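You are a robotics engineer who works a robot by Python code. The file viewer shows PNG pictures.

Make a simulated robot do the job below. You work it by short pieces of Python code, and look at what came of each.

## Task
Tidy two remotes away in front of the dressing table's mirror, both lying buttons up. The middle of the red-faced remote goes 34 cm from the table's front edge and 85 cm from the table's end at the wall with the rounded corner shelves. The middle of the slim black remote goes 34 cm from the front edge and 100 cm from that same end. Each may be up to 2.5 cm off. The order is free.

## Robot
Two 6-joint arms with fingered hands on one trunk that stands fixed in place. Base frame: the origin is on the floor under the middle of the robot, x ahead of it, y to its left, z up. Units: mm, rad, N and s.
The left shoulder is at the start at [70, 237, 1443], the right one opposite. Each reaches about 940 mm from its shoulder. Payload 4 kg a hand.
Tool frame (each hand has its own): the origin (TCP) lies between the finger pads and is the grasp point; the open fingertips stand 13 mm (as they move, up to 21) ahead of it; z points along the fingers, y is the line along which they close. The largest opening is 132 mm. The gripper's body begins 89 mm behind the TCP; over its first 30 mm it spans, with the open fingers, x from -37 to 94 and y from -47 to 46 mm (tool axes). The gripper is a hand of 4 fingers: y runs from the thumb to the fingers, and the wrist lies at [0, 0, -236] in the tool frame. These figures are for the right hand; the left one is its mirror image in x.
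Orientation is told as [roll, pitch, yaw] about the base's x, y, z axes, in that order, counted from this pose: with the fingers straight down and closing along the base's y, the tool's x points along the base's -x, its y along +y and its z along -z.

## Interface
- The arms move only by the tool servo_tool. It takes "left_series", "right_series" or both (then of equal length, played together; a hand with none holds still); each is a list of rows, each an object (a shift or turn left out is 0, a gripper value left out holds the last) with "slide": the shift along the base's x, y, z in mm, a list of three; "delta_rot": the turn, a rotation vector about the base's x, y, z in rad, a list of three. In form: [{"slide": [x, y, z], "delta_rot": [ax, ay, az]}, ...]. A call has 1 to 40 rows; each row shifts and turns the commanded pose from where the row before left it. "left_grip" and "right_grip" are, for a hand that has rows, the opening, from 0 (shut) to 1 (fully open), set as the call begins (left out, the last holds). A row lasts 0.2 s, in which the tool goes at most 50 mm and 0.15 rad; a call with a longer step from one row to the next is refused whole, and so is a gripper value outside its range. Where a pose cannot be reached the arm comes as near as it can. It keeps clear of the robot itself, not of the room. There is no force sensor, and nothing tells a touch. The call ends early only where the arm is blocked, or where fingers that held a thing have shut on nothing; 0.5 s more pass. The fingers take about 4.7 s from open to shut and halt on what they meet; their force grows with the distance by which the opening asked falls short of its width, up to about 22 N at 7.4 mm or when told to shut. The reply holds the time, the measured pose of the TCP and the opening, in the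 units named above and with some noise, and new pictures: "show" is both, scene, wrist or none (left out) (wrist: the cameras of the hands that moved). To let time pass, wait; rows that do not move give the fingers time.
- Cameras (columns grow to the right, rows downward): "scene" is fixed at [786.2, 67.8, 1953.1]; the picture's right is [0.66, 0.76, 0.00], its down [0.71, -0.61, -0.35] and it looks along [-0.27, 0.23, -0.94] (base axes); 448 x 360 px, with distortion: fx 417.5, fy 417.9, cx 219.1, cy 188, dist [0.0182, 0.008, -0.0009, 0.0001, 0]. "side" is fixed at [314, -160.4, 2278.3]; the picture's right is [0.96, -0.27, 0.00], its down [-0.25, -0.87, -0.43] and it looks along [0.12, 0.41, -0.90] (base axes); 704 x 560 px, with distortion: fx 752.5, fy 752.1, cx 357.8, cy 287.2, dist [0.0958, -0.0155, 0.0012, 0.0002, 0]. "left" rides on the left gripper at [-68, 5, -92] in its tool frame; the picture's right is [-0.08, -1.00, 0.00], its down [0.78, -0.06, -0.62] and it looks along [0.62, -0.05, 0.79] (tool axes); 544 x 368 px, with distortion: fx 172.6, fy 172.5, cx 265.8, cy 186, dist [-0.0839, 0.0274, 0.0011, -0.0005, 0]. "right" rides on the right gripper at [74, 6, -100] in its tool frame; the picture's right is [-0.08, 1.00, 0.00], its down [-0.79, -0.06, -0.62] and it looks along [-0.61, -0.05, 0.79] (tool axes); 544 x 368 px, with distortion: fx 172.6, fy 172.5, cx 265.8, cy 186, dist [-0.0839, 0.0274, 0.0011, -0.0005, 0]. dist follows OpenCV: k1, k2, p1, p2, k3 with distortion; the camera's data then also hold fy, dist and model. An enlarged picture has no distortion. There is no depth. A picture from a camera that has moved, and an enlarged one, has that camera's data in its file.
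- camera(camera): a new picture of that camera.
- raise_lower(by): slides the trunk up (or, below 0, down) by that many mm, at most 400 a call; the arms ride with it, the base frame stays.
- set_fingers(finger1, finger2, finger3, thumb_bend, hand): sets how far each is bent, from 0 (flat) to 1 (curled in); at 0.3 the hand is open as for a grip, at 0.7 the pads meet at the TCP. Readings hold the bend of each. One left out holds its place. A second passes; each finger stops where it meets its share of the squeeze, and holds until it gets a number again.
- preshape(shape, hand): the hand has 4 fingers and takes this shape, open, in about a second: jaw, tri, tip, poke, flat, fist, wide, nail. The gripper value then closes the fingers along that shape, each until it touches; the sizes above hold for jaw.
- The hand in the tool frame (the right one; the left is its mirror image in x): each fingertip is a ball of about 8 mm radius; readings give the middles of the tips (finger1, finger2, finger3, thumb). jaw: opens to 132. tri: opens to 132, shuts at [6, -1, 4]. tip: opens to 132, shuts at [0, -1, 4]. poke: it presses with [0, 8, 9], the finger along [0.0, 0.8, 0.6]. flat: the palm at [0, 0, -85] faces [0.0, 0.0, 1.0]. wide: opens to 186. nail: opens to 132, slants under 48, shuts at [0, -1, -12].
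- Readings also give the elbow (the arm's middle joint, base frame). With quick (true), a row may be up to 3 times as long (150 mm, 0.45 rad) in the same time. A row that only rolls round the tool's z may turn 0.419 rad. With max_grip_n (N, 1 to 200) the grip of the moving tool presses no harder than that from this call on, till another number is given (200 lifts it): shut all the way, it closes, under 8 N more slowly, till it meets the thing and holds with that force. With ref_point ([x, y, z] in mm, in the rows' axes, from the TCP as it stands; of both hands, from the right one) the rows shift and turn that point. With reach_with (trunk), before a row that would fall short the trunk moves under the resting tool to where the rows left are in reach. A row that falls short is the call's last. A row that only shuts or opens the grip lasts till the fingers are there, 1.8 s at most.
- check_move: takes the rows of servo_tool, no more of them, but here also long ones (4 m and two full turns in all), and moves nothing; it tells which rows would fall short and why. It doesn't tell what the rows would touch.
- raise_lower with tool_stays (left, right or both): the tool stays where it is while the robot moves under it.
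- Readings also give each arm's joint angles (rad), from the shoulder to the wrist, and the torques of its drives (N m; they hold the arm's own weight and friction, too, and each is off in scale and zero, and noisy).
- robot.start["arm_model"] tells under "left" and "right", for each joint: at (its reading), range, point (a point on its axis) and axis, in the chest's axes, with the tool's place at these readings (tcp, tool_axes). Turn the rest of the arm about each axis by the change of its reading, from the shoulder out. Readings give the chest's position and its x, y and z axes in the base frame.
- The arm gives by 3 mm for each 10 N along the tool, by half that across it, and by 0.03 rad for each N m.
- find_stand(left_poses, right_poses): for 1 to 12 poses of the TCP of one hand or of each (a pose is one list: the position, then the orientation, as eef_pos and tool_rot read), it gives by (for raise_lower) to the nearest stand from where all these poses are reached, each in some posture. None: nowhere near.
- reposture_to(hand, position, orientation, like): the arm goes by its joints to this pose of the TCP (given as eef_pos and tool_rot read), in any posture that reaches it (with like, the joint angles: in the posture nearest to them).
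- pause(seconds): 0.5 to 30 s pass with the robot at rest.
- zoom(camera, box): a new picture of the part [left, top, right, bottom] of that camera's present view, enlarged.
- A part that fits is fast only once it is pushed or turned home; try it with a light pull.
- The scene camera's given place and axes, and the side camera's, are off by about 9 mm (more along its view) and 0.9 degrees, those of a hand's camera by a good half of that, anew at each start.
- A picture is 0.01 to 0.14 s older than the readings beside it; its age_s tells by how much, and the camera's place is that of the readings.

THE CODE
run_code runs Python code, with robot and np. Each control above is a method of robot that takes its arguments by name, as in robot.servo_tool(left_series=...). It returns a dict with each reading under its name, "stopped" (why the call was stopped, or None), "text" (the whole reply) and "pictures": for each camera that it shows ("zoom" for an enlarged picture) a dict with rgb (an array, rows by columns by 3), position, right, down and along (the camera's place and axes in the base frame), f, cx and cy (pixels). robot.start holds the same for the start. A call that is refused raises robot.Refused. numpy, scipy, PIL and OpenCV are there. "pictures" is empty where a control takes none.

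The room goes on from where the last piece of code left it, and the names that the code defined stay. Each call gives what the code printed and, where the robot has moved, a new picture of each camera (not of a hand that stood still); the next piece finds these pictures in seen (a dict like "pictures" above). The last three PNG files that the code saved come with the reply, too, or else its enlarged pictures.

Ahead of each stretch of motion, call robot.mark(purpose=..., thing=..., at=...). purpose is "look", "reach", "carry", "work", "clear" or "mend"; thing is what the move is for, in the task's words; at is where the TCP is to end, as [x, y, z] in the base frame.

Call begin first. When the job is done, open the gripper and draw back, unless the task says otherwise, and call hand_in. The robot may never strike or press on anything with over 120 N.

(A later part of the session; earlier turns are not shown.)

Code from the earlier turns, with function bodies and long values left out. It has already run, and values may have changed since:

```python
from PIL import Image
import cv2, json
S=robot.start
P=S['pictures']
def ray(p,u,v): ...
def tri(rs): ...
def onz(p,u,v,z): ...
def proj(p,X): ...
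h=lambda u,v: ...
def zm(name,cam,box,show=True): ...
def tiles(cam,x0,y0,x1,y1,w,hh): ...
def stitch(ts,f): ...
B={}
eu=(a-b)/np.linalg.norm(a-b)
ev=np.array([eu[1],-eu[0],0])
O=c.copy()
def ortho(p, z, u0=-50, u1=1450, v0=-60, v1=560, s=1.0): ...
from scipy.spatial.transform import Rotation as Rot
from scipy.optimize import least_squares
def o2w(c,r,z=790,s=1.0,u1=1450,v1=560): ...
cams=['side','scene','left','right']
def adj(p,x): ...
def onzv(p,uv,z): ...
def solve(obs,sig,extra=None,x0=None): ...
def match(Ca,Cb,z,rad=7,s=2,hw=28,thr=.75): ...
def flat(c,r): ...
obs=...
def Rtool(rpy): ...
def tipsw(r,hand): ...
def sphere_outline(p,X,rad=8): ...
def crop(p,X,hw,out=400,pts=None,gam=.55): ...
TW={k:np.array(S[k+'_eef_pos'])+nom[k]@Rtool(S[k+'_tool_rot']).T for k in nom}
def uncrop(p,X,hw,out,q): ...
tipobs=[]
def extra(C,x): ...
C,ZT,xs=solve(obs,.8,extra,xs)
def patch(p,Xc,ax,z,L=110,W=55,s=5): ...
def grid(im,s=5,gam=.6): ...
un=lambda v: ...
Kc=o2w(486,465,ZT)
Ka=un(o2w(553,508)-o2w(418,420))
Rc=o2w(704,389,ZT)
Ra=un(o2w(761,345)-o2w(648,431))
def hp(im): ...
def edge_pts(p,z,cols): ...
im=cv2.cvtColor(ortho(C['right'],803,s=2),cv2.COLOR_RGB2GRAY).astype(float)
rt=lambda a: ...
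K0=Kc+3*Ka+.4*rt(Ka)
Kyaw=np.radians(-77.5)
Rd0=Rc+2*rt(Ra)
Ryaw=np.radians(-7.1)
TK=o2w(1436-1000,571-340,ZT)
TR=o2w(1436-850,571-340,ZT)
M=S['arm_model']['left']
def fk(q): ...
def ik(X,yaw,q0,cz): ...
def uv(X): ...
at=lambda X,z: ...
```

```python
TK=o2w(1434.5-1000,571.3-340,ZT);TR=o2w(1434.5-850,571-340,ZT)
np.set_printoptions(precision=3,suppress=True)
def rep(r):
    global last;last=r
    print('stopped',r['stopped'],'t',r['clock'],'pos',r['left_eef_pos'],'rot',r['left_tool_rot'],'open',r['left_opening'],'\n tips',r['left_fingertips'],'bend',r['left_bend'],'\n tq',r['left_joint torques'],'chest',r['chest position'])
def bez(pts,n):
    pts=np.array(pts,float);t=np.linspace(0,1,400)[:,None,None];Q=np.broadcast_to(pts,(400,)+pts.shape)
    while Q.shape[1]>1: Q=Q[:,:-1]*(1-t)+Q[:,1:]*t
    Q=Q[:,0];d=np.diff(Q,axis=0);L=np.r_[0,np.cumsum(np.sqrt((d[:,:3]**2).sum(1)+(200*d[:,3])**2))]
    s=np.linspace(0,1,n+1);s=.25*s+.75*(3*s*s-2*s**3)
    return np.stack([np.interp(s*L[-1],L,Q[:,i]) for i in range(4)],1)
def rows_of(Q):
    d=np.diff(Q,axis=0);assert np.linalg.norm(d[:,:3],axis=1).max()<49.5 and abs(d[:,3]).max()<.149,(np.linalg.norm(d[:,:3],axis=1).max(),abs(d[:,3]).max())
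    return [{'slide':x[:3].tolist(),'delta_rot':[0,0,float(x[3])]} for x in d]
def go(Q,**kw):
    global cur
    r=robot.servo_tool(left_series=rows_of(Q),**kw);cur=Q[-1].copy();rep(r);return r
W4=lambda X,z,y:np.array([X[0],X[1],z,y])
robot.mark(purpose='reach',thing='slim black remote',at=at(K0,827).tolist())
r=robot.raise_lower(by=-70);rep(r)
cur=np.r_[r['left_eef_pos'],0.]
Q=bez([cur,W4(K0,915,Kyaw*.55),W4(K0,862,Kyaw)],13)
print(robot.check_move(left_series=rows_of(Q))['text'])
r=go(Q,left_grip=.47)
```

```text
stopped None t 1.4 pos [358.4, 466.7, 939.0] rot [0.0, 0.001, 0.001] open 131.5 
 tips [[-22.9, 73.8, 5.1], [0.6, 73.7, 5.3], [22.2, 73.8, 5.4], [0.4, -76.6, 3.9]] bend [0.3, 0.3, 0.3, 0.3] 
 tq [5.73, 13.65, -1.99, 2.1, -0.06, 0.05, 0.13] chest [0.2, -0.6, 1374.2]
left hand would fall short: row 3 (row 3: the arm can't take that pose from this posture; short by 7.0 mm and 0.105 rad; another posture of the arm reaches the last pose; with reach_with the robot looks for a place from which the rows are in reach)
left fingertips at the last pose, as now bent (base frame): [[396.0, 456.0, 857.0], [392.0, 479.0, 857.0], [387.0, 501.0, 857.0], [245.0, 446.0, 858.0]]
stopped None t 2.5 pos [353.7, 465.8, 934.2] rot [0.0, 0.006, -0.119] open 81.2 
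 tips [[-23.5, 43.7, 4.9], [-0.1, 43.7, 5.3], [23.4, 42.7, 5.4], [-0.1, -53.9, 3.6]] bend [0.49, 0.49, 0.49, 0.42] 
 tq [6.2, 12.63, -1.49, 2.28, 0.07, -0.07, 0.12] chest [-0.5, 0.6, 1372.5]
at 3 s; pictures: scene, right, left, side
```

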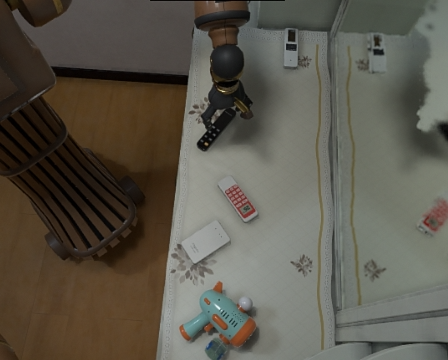

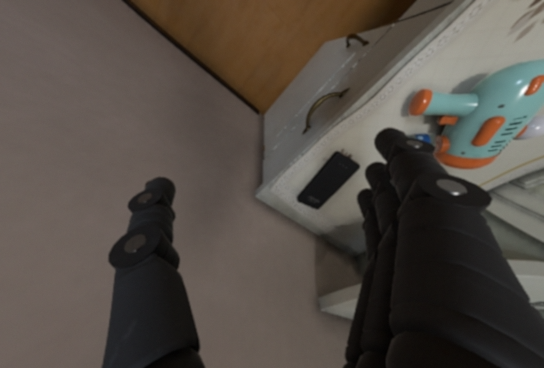

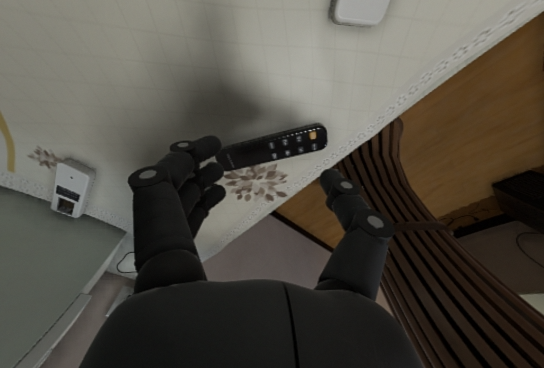

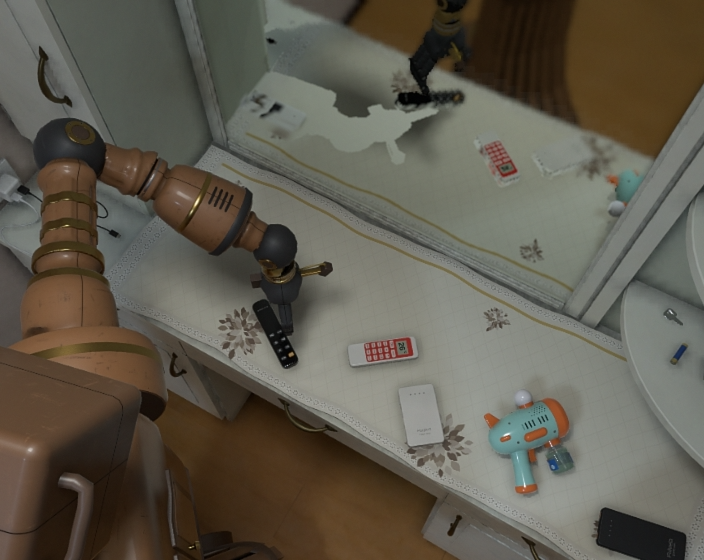

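```python
print(last['text'])
cur=np.r_[last['left_eef_pos'],last['left_tool_rot'][2]]
def chk(Q): 
    t=robot.check_move(left_series=[{'slide':x[:3].tolist(),'delta_rot':[0,0,float(x[3])]} for x in np.diff(Q,axis=0)])['text'];print(t.split('\n')[0]);return t
for nm,pts,n in [('yaw-',[cur,cur+[0,0,0,-1.23]],13),('yaw+',[cur,cur+[0,0,0,1.9]],20),('down',[cur,cur+[0,0,-80,0]],6),('direct',[cur,W4(K0,862,Kyaw)],13),('x',[cur,W4(K0,862,cur[3])],6)]:
    print(nm);chk(bez(pts,n))
```

```text
clock: 2.5
left_eef_pos: [353.7, 465.8, 934.2]
left_tool_rot: [0.0, 0.006, -0.119]
left_opening: 81.2
left_shape: jaw
left_bend: [0.49, 0.49, 0.49, 0.42]
left_fingertips: [[-23.5, 43.7, 4.9], [-0.1, 43.7, 5.3], [23.4, 42.7, 5.4], [-0.1, -53.9, 3.6]]
left_joint angles: [-0.616, 1.567, 0.0, 2.049, 1.253, -1.038, 2.016]
left_joint torques: [6.2, 12.63, -1.49, 2.28, 0.07, -0.07, 0.12]
left_elbow: [94.1, 594.1, 1355.8]
left hand out of reach, approached as far as the arm can: row 3 (row 3: the arm can't take that pose from this posture; short by 6.0 mm and 0.105 rad)
right_eef_pos: [699.0, -237.1, 1040.9]
right_tool_rot: [0.001, -0.001, 0.0]
right_opening: 131.6
right_shape: jaw
right_bend: [0.3, 0.3, 0.3, 0.3]
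right_fingertips: [[23.8, 74.6, 4.8], [-0.8, 73.9, 4.2], [-22.6, 73.9, 5.2], [0.6, -75.4, 4.8]]
right_joint angles: [0.906, 0.0, 0.0, 1.058, 0.0, -1.963, -1.571]
right_joint torques: [24.89, -0.5, 0.68, 8.37, 0.18, 0.12, -0.03]
right_elbow: [371.2, -237.8, 1176.5]
left joints allow a turn about the tool's z of: [5.061, -0.873]
trunk travel left (down, up): [-856.0, 84.0]
chest position: [-0.5, 0.6, 1372.5]
chest axes: [[1.0, 0.0001, -0.0004], [-0.0001, 1.0, 0.0], [0.0004, 0.0, 1.0]]
yaw-
every row is in reach
yaw+
left hand would fall short: row 12, 13, 14, 15, 16, 17, 18 (row 12: joint 6 at its end (1 is at the shoulder); short by 1.0 mm and 0.105 rad; another posture of the arm reaches the last pose; with reach_with the robot looks for a place from which the rows are in reach)
down
every row is in reach
direct
every row is in reach
x
every row is in reach
at 3 s; pictures: scene, left, side
```

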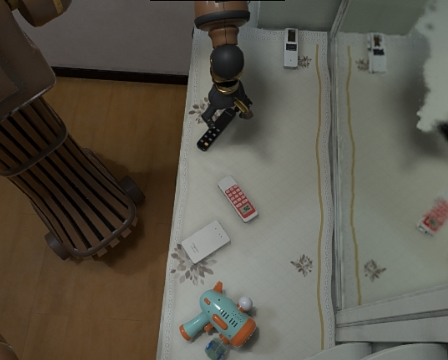

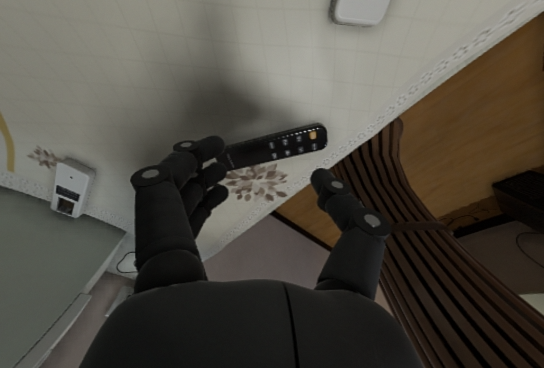

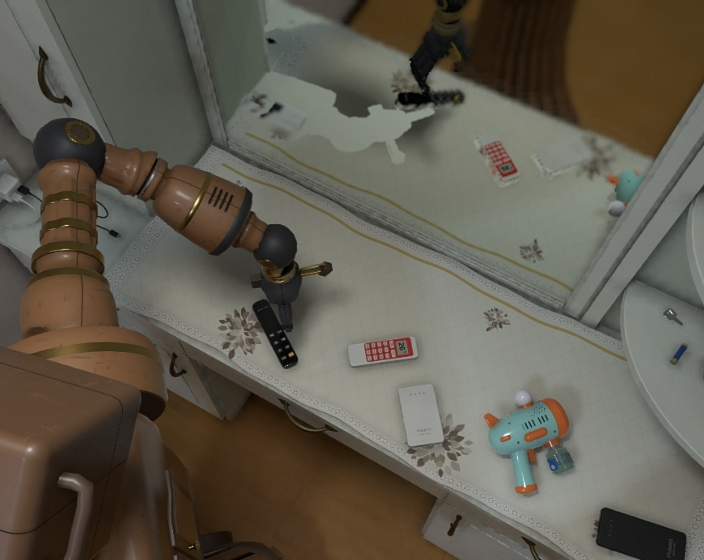

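```python
def go(Q,**kw):
    global cur
    rows=rows_of(Q);t=robot.check_move(left_series=rows)['text']
    assert t.startswith('every row'),t
    r=robot.servo_tool(left_series=rows,**kw);cur=Q[-1].copy();rep(r)
    if 'reach' in r['text']: print(r['text'])
    return r
t=chk(np.array([cur,W4(K0,858,Kyaw),W4(K0,820,Kyaw),W4(K0,860,Kyaw),W4(TK,860,Ryaw),W4(TK,820,Ryaw),W4(TK,870,Ryaw),W4(Rd0,870,Ryaw),W4(Rd0,820,Ryaw),W4(TR,860,Ryaw),W4(TR,820,Ryaw)]))
if t.startswith('every row'): r=go(bez([cur,W4(K0,858,Kyaw)],12),left_grip=.47)
```

```text
every row is in reach
stopped None t 5.7 pos [317.9, 463.2, 856.7] rot [-0.002, 0.0, -1.35] open 62.2 
 tips [[-22.7, 38.2, 5.3], [-0.5, 38.4, 5.2], [22.4, 39.2, 4.7], [0.0, -40.7, 3.9]] bend [0.51, 0.51, 0.51, 0.51] 
 tq [2.27, 12.91, -1.45, 4.25, -0.07, 0.12, 0.09] chest [-0.6, 0.6, 1372.8]
at 6 s; pictures: scene, left, side
```

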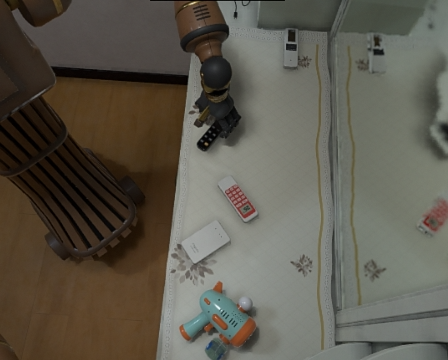

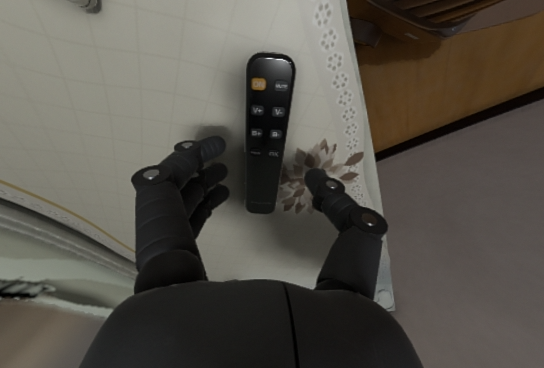

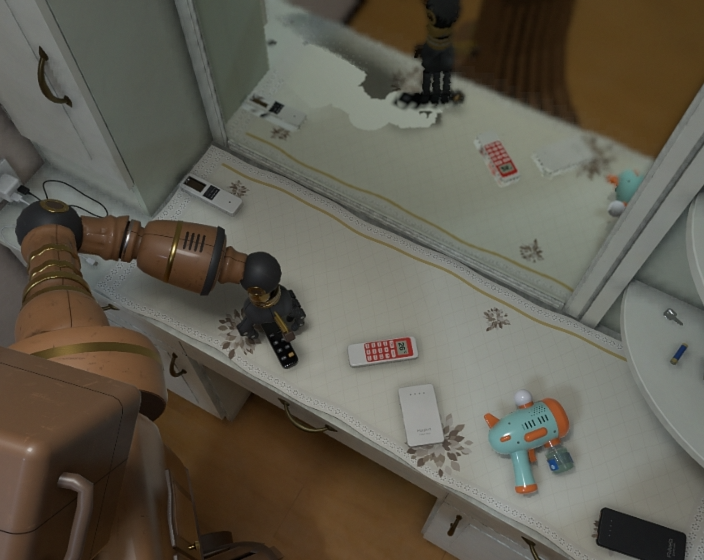

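```python
A0=np.array([B['left'][k] for k in ('right','down','along')]);A1=np.array([C['left'][k] for k in ('right','down','along')])
dcam=A0@(C['left']['position']-B['left']['position']);Rcam=A1@A0.T
def fixl(p):
    q=dict(p);A=np.array([p[k] for k in ('right','down','along')]);q['position']=p['position']+A.T@dcam
    q['right'],q['down'],q['along']=Rcam@A;return q
def fixf(p,k):
    q=dict(p)
    for a in ('position','right','down','along'): q[a]=C[k][a]
    return q
pl=fixl(stitch(tiles('left',150,30,390,250,136,92),690))
a=grid(patch(pl,Kc,Ka,823.5,W=40));b=grid(patch(C['side'],Kc,Ka,823.5,W=40))
Image.fromarray(np.vstack([a,b])).save('a.png')
F=o2w(420,500,ZT)
Image.fromarray(np.hstack([grid(patch(pl,F,Ka,ZT,65,65)),grid(patch(C['side'],F,Ka,ZT,65,65))])).save('b.png')
Image.fromarray(crop(pl,np.array(last['left_eef_pos']),380,1000,tipsw(last,'left'))).save('c.png')
```

```text
at 6 s; pictures: a.png, b.png, c.png
```

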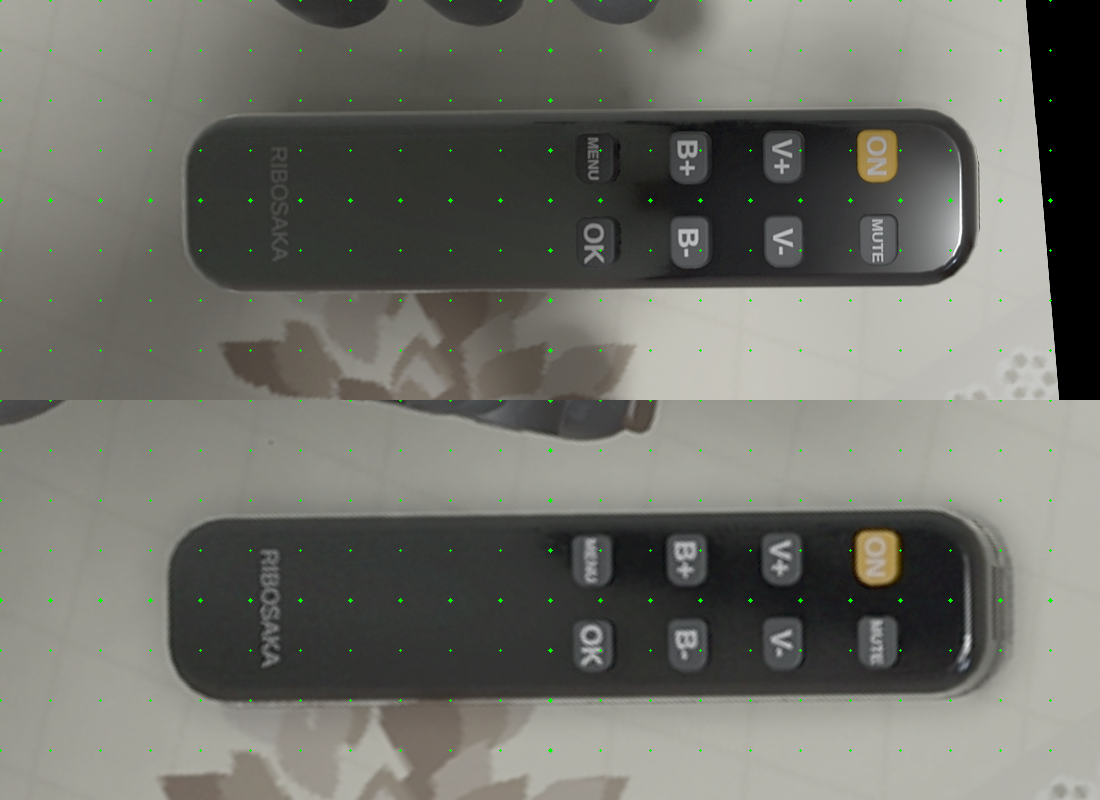

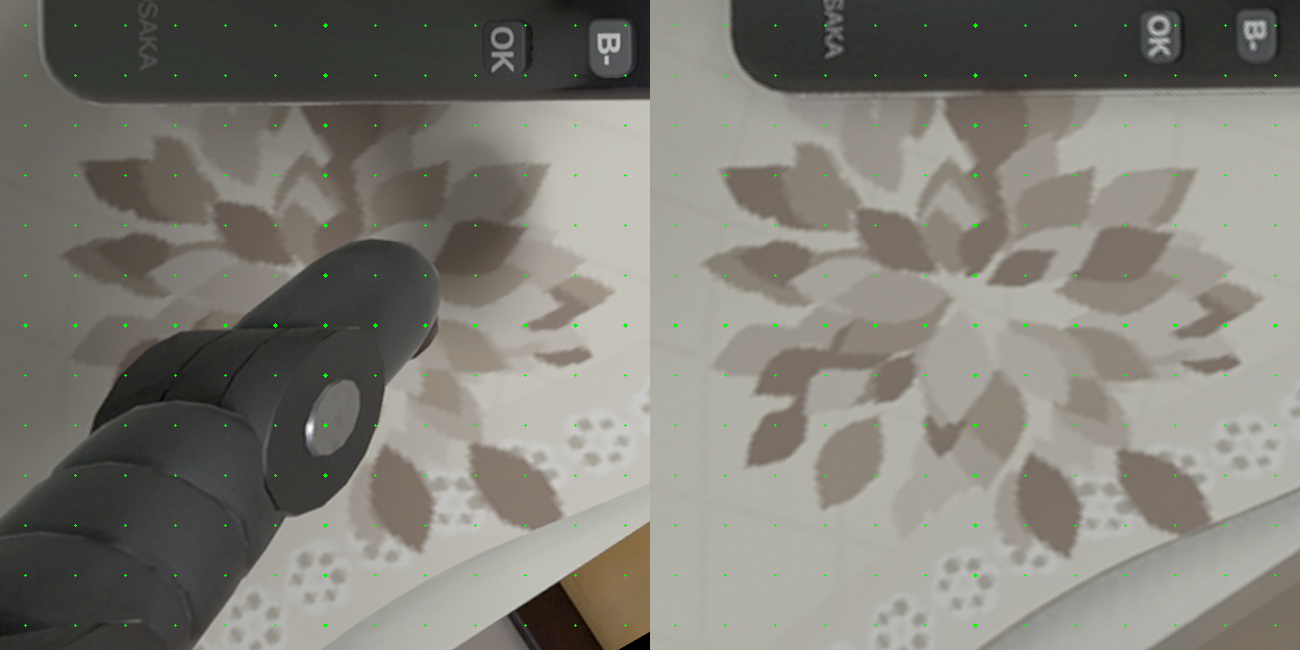

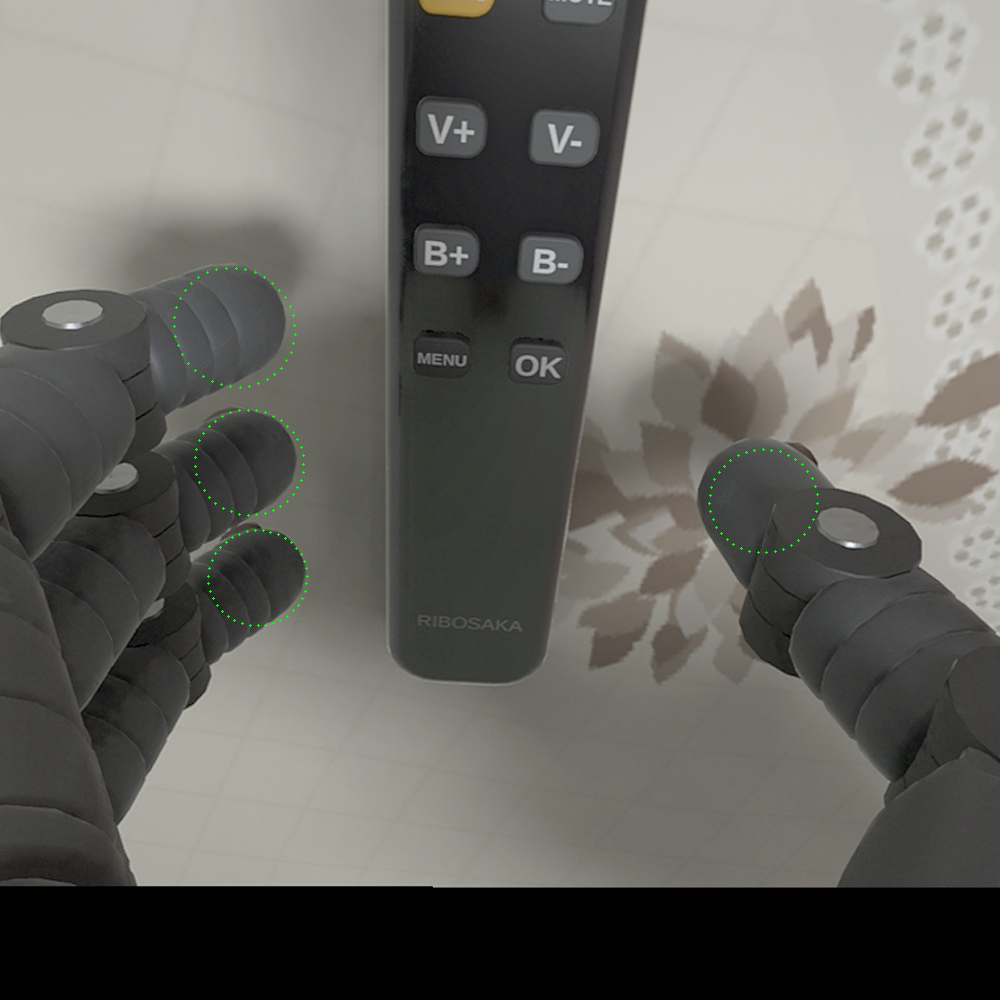

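```python
cur=np.r_[last['left_eef_pos'],Kyaw]
r=go(bez([cur,W4(K0,820,Kyaw)],4))
r=robot.servo_tool(left_series=[{}],left_grip=0,max_grip_n=14);rep(r)
```

```text
stopped None t 6.9 pos [321.6, 463.1, 819.3] rot [-0.002, -0.002, -1.348] open 62.2 
 tips [[-22.7, 38.2, 5.3], [-0.5, 38.4, 5.2], [22.4, 39.2, 4.7], [0.0, -40.7, 3.9]] bend [0.51, 0.51, 0.51, 0.51] 
 tq [1.73, 12.89, -1.46, 4.63, -0.04, 0.08, 0.21] chest [-0.8, 0.6, 1372.8]
stopped None t 8.8 pos [321.4, 463.3, 819.1] rot [0.0, 0.0, -1.348] open 33.1 
 tips [[-22.9, 23.6, 4.5], [-0.3, 23.0, 5.2], [22.9, 23.0, 5.6], [-0.2, -26.9, 4.0]] bend [0.61, 0.61, 0.61, 0.59] 
 tq [2.0, 11.98, -1.81, 4.6, 0.0, 0.02, 0.15] chest [-0.6, 0.7, 1372.7]
at 9 s; pictures: scene, left, side
```

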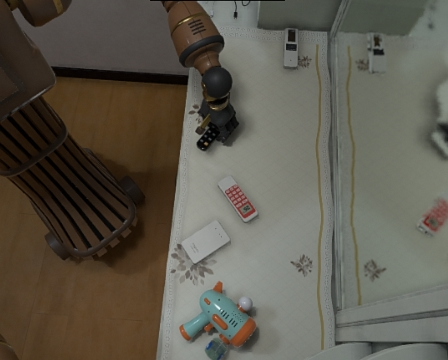

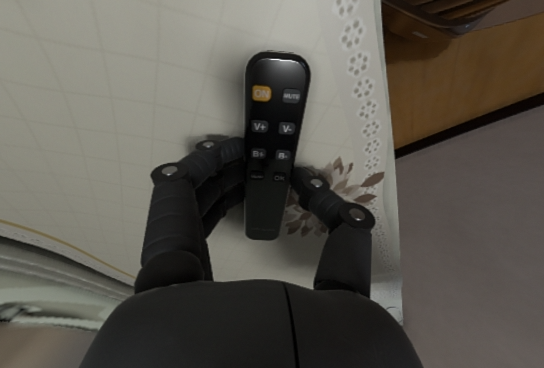

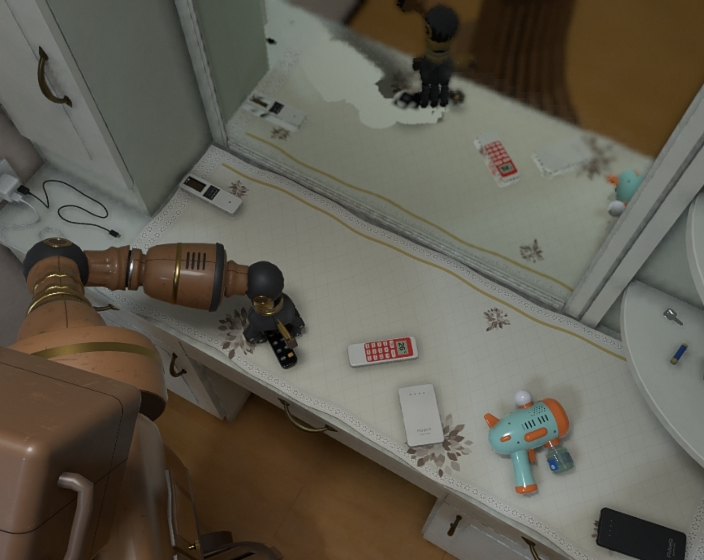

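```python
held0=seen['left']
robot.mark(purpose='carry',thing='slim black remote',at=at(TK,820).tolist())
r=go(bez([cur,W4(K0,895,Kyaw),W4(TK,895,Ryaw),W4(TK,832,Ryaw)],14))
```

```text
stopped None t 12.6 pos [448.9, 668.1, 833.1] rot [-0.004, 0.006, -0.124] open 33.1 
 tips [[-22.9, 23.6, 4.5], [-0.3, 23.0, 5.2], [22.9, 23.0, 5.6], [-0.2, -26.9, 4.0]] bend [0.61, 0.61, 0.61, 0.59] 
 tq [11.0, 17.36, -1.69, 5.36, 0.06, -0.02, 0.11] chest [-0.5, 0.8, 1372.8]
at 13 s; pictures: scene, left, side
```

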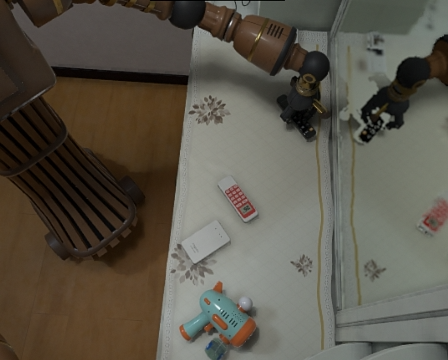

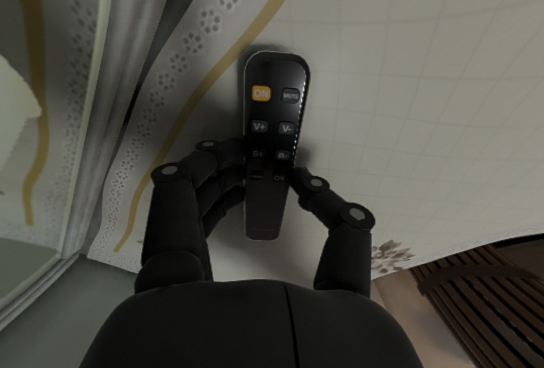

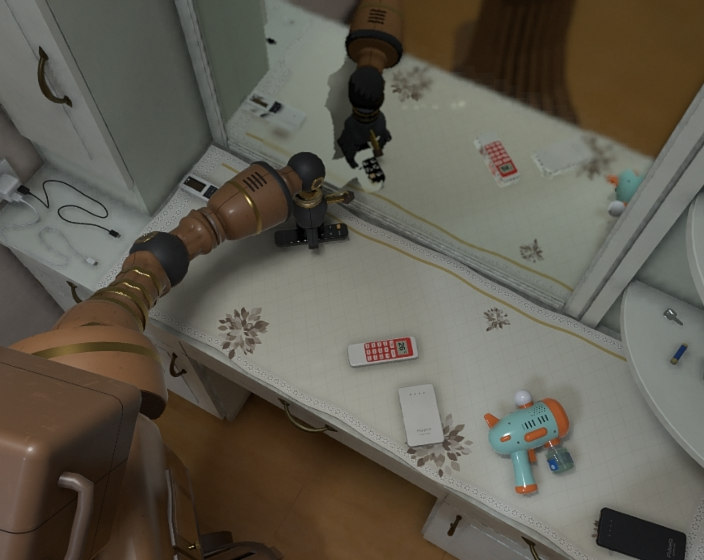

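```python
r=go(bez([cur,W4(TK,818.5,Ryaw)],3))
robot.mark(purpose='clear',thing='slim black remote',at=at(TK,819).tolist())
r=robot.servo_tool(left_series=[{}],left_grip=.54);rep(r)
```

```text
stopped None t 13.7 pos [448.8, 668.3, 818.9] rot [-0.004, 0.004, -0.124] open 33.1 
 tips [[-22.9, 23.6, 4.5], [-0.3, 23.0, 5.2], [22.9, 23.0, 5.6], [-0.2, -26.9, 4.0]] bend [0.61, 0.61, 0.61, 0.59] 
 tq [10.73, 16.57, -1.41, 4.7, -0.06, 0.22, 0.14] chest [-0.7, 0.7, 1372.8]
stopped None t 14.7 pos [448.9, 668.3, 819.1] rot [-0.004, 0.006, -0.124] open 70.9 
 tips [[-23.1, 43.7, 6.6], [-0.1, 43.3, 5.5], [23.4, 42.6, 4.6], [0.2, -44.7, 3.7]] bend [0.49, 0.49, 0.49, 0.49] 
 tq [10.58, 16.46, -1.72, 4.62, 0.01, 0.13, 0.21] chest [-0.6, 0.7, 1372.8]
at 15 s; pictures: scene, left, side
```

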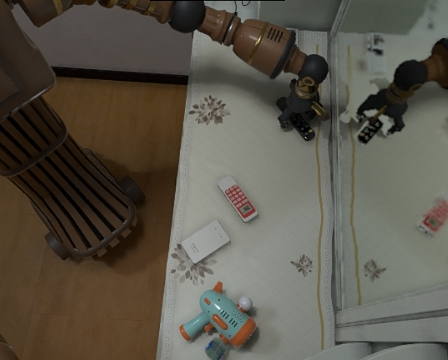

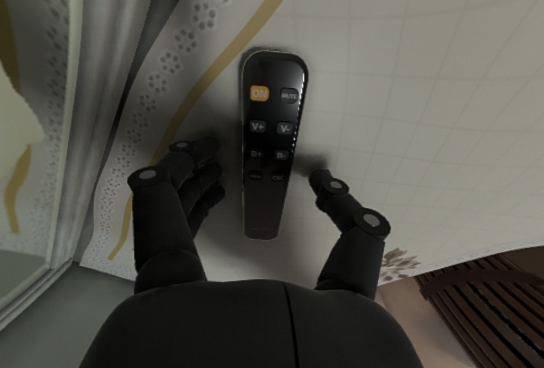

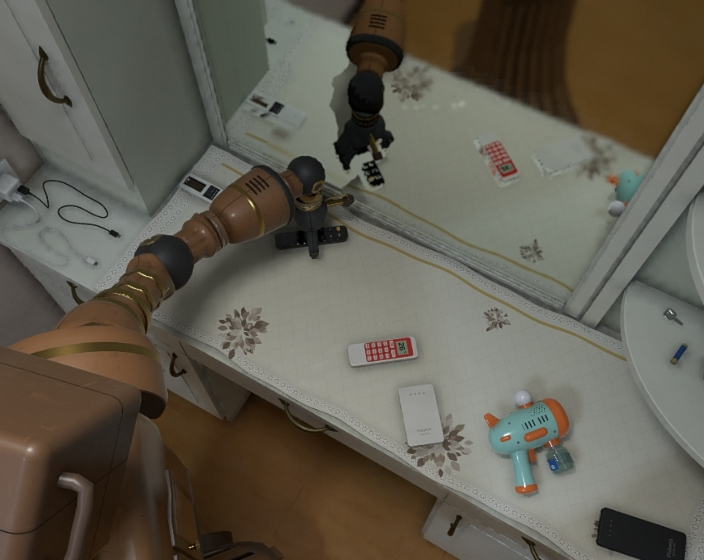

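```python
Q=bez([cur,W4(TK,885,Ryaw),W4(TK,900,Ryaw),W4(TK,900,Ryaw),W4(Rd0,910,Ryaw),W4(Rd0,895,Ryaw),W4(Rd0,850,Ryaw)],14)
print(np.c_[np.linalg.norm(Q[:,:2]-TK[:2],axis=1),Q[:,2]])
lat=np.linalg.norm(Q[:,:2]-TK[:2],axis=1);assert np.interp(8,lat,Q[:,2])>842
robot.mark(purpose='reach',thing='red-faced remote',at=at(Rd0,820).tolist())
r=go(Q)
pl=fixl(stitch(tiles('left',150,30,390,250,136,92),690))
Image.fromarray(np.vstack([grid(patch(pl,Rd0,Ra,822,W=40)),grid(patch(C['side'],Rd0,Ra,822,W=40))])).save('a.png')
```

```text
[[  0.    818.5  ]
 [  0.004 829.848]
 [  0.278 848.95 ]
 [  5.777 873.641]
 [ 31.258 889.511]
 [ 65.319 895.483]
 [102.42  898.181]
 [140.903 899.143]
 [179.397 898.762]
 [216.559 897.037]
 [251.009 893.673]
 [281.176 887.883]
 [304.358 877.489]
 [313.571 861.325]
 [314.099 850.   ]]
stopped None t 17.8 pos [527.1, 363.3, 850.9] rot [-0.001, 0.005, -0.122] open 71.2 
 tips [[-23.1, 43.7, 6.6], [-0.1, 43.3, 5.5], [23.0, 44.6, 6.1], [0.2, -44.7, 3.7]] bend [0.48, 0.48, 0.48, 0.49] 
 tq [12.08, 6.73, -1.77, 7.64, 0.05, 0.15, 0.16] chest [-0.6, 0.8, 1372.8]
at 18 s; pictures: scene, left, side, a.png
```

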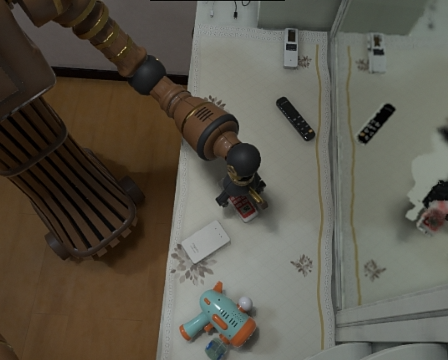

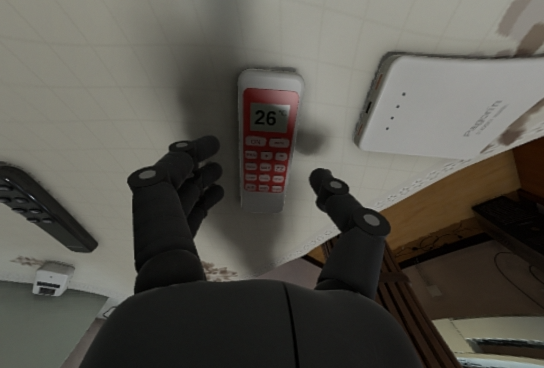

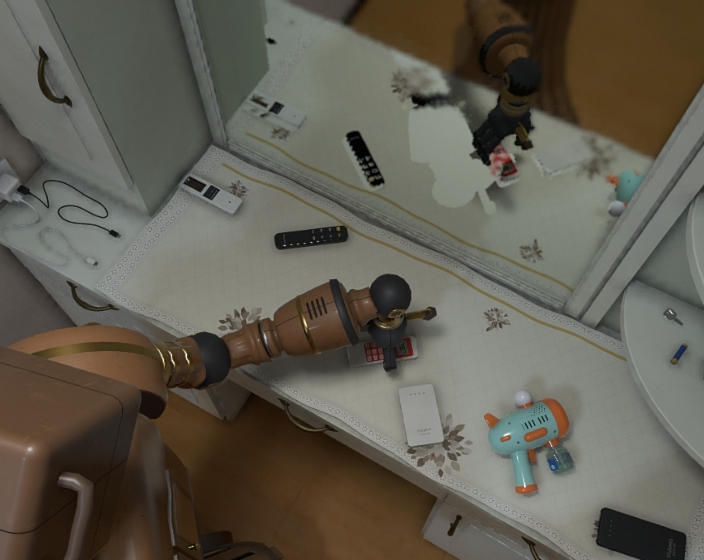

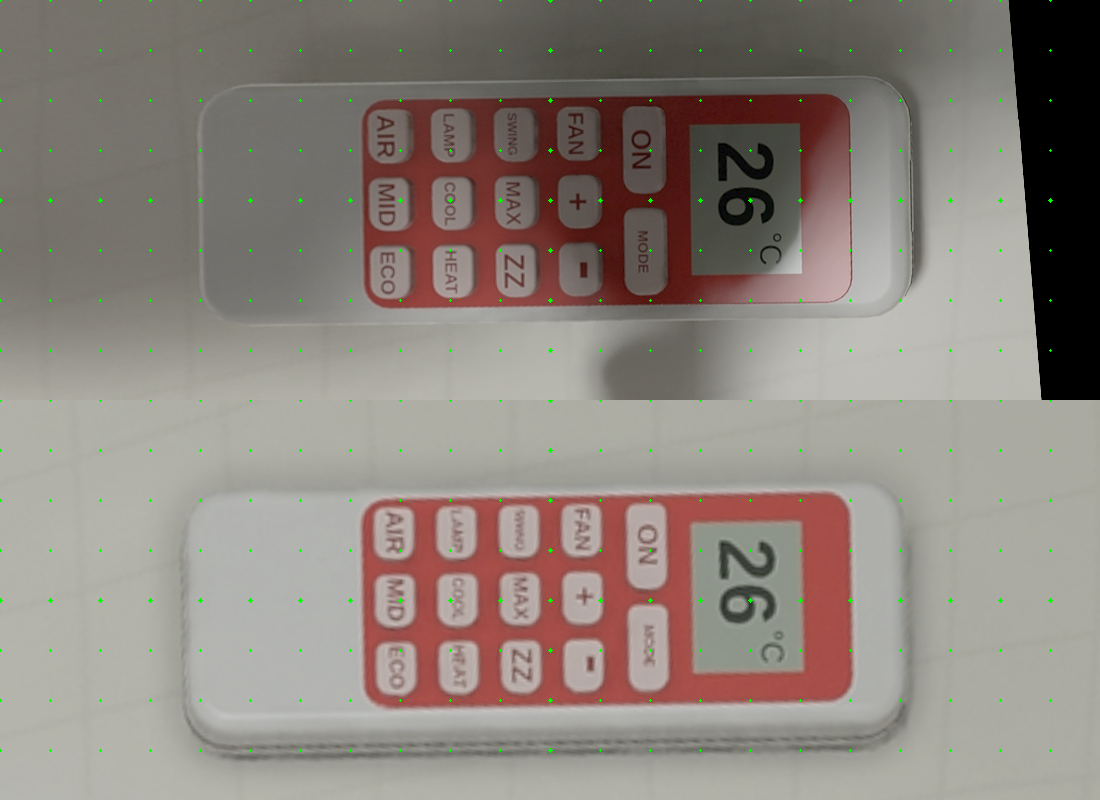

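```python
r=go(bez([cur,W4(Rd0+[0,1,0],819,Ryaw)],4))
r=robot.servo_tool(left_series=[{}],left_grip=0,max_grip_n=14);rep(r)
```

```text
stopped None t 18.9 pos [528.5, 364.0, 820.5] rot [-0.001, 0.003, -0.122] open 71.2 
 tips [[-23.1, 43.7, 6.6], [-0.1, 43.3, 5.5], [23.0, 44.6, 6.1], [0.2, -44.7, 3.7]] bend [0.48, 0.48, 0.48, 0.49] 
 tq [12.25, 5.99, -1.65, 7.71, 0.01, 0.18, 0.09] chest [-0.6, 0.7, 1372.8]
stopped None t 20.7 pos [528.4, 364.1, 820.5] rot [-0.001, 0.003, -0.122] open 44.9 
 tips [[-22.8, 29.8, 5.1], [0.1, 29.8, 4.7], [23.1, 29.6, 4.4], [-0.4, -33.2, 3.3]] bend [0.57, 0.57, 0.57, 0.56] 
 tq [13.7, 5.2, -1.85, 7.29, -0.02, -0.03, 0.22] chest [-0.5, 0.6, 1372.7]
at 21 s; pictures: scene, left, side
```

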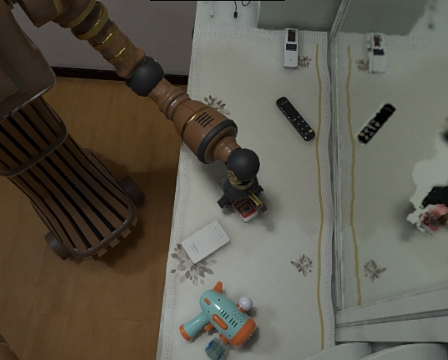

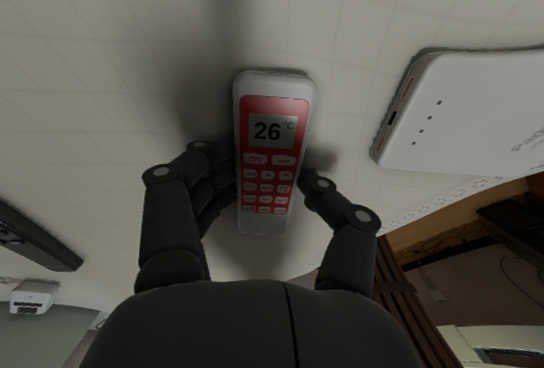

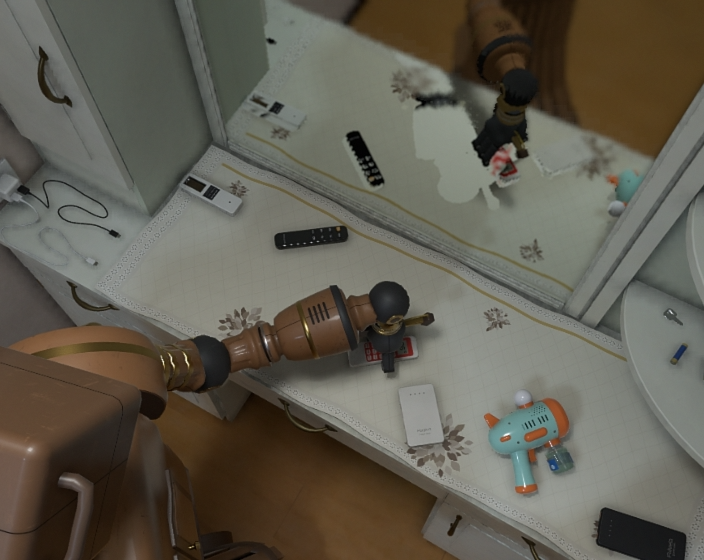

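```python
robot.mark(purpose='carry',thing='red-faced remote',at=at(TR,820).tolist())
r=go(bez([cur,W4(Rd0,885,Ryaw),W4(TR,885,Ryaw),W4(TR,832,Ryaw)],11))
```

```text
stopped stopped in row 6 (left hand): the held thing left the tool; the commanded pose is now the measured one t 22.2 pos [542.7, 458.8, 870.2] rot [-0.002, 0.004, -0.125] open 25.0 
 tips [[-23.6, 21.2, 5.3], [0.1, 20.3, 5.5], [23.3, 20.8, 5.7], [0.6, -20.0, 3.3]] bend [0.62, 0.62, 0.62, 0.63] 
 tq [13.34, 9.4, -1.91, 7.48, -0.08, 0.08, 0.22] chest [1.5, 1.0, 1372.6]
at 22 s; pictures: scene, left, side
```

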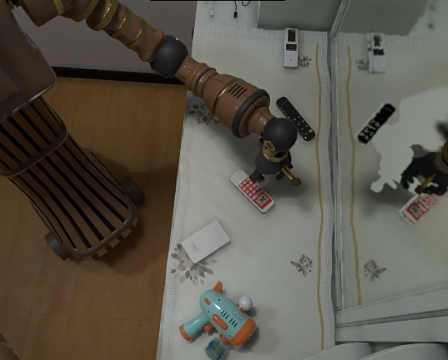

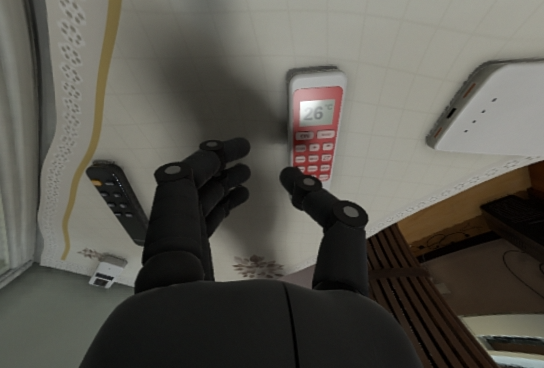

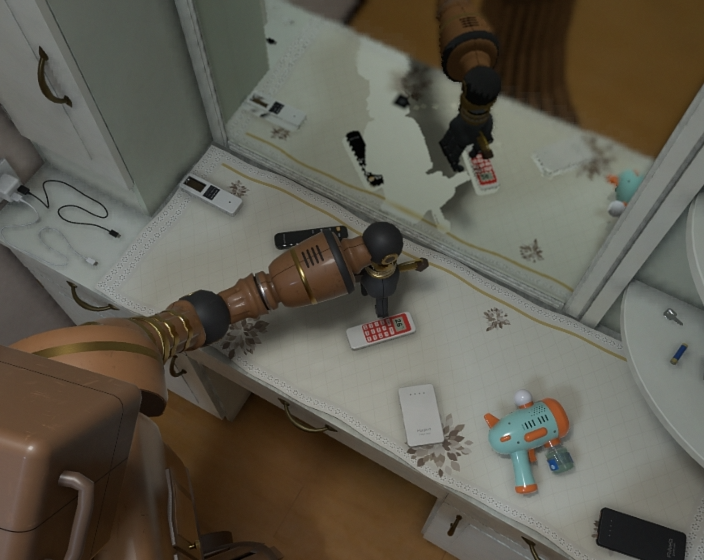

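```python
pl=fixl(stitch(tiles('left',30,30,500,300,136,92),690))
ps=fixf(robot.zoom(camera='side',box=[320,285,440,380])['pictures']['zoom'],'side')
pc=fixf(robot.zoom(camera='scene',box=[215,160,290,220])['pictures']['zoom'],'scene')
e0=onzv(C['side'],proj(B['side'],onz(P['side'],348,338,822)),822)[0];e1=onzv(C['side'],proj(B['side'],onz(P['side'],413,322,822)),822)[0]
R1=(e0+e1)/2;Ra1=un(e1-e0);print(R1,np.degrees(np.arctan2(Ra1[1],Ra1[0])))
Image.fromarray(np.vstack([grid(patch(p,R1,Ra1,822,W=40)) for p in (ps,pc,pl)])).save('a.png')
# hand camera pose from the cloth
obj=[];img=[]
for k in ('side','scene'):
    for m in match(C[k],pl,ZT,rad=6,thr=.7):
        if flat(m[0],m[1]) and not(400<m[0]<570 and 400<m[1]<530 and m[1]<400+(m[0]-400)*.65+65): obj.append(o2w(m[0],m[1],ZT));img.append(proj(pl,o2w(m[2],m[3],ZT)))
obj=np.array(obj);img=np.array(img)
s=least_squares(lambda x:(proj(adj(pl,x),obj)-img).ravel(),np.zeros(6),loss='cauchy',x_scale=[1,1,1,.001,.001,.001]);print(len(obj),s.x,np.median(abs(s.fun)))
Image.fromarray(crop(pl,R1,300,1000)).save('b.png')
Image.fromarray(crop(C['left'],at(Rd0-Ra*60,815),130,900)).save('c.png')
```

```text
[534.644 408.019 822.   ] -0.5547479766541443
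164 [ 3.021  1.199 -1.44  -0.002  0.005  0.003] 0.5170810926605327
at 23 s; pictures: a.png, b.png, c.png
```

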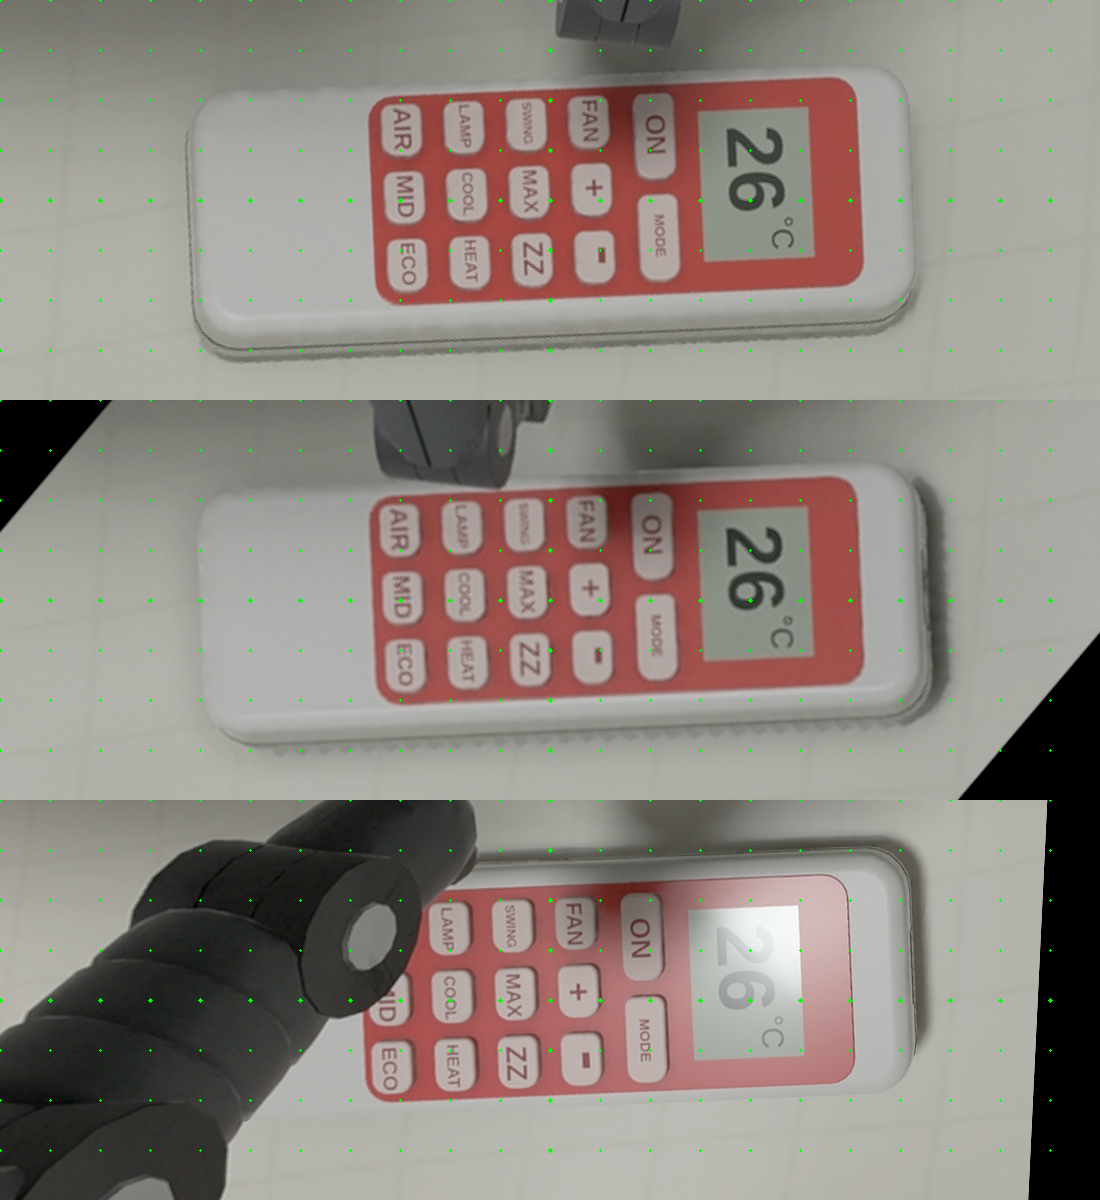

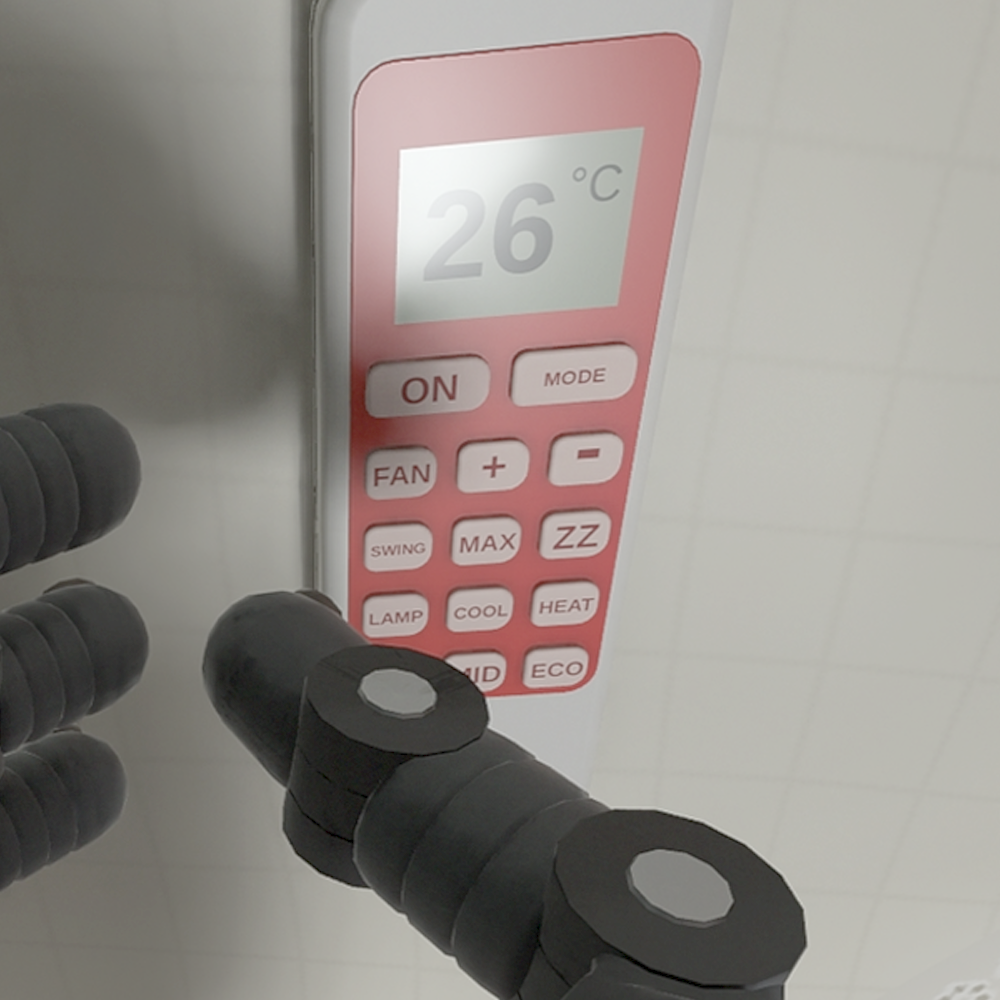

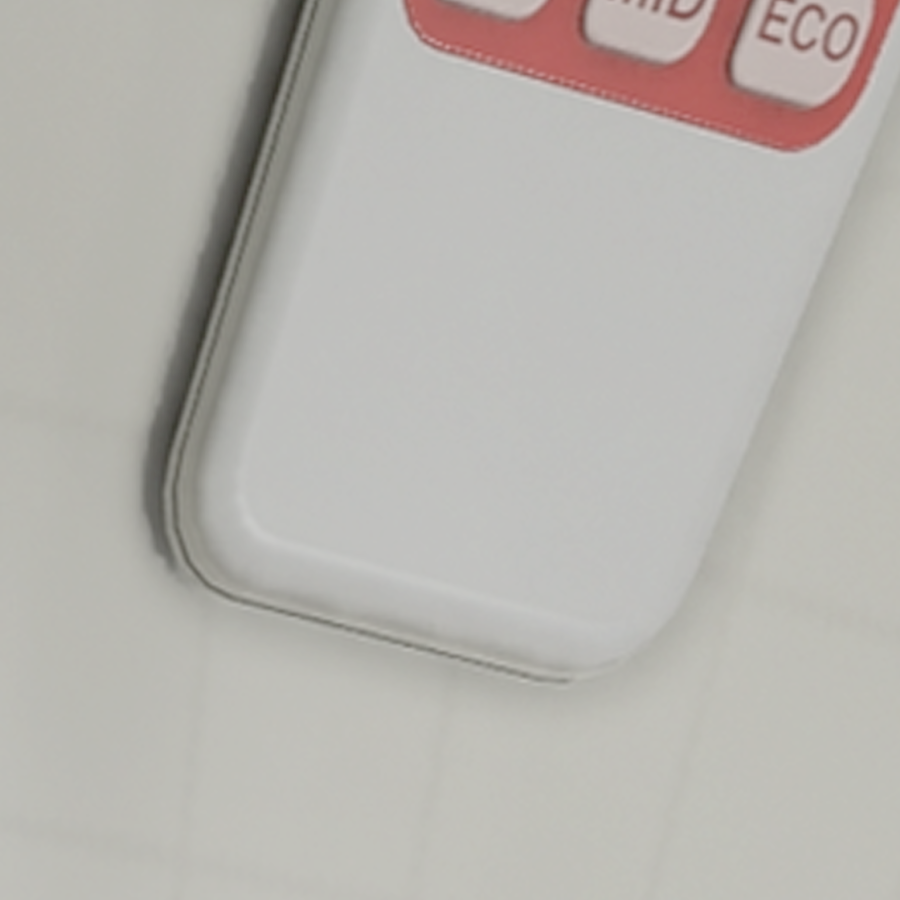

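```python
R2=np.array([533.5,410.,ZT]);Ry2=np.radians(1.7)
cur=np.r_[last['left_eef_pos'],last['left_tool_rot'][2]]
robot.mark(purpose='mend',thing='red-faced remote',at=at(R2,817).tolist())
r=go(bez([cur,W4(R2,868,Ry2),W4(R2,848,Ry2)],8),left_grip=.52)
```

```text
stopped None t 24.8 pos [531.6, 407.8, 847.0] rot [0.003, 0.003, 0.031] open 68.7 
 tips [[-22.8, 42.5, 4.9], [-0.2, 42.0, 4.6], [22.4, 42.0, 4.3], [0.0, -44.7, 4.5]] bend [0.49, 0.49, 0.49, 0.49] 
 tq [12.54, 7.64, -1.21, 7.64, 0.0, 0.12, 0.15] chest [1.0, -0.4, 1372.2]
at 25 s; pictures: scene, left, side
```

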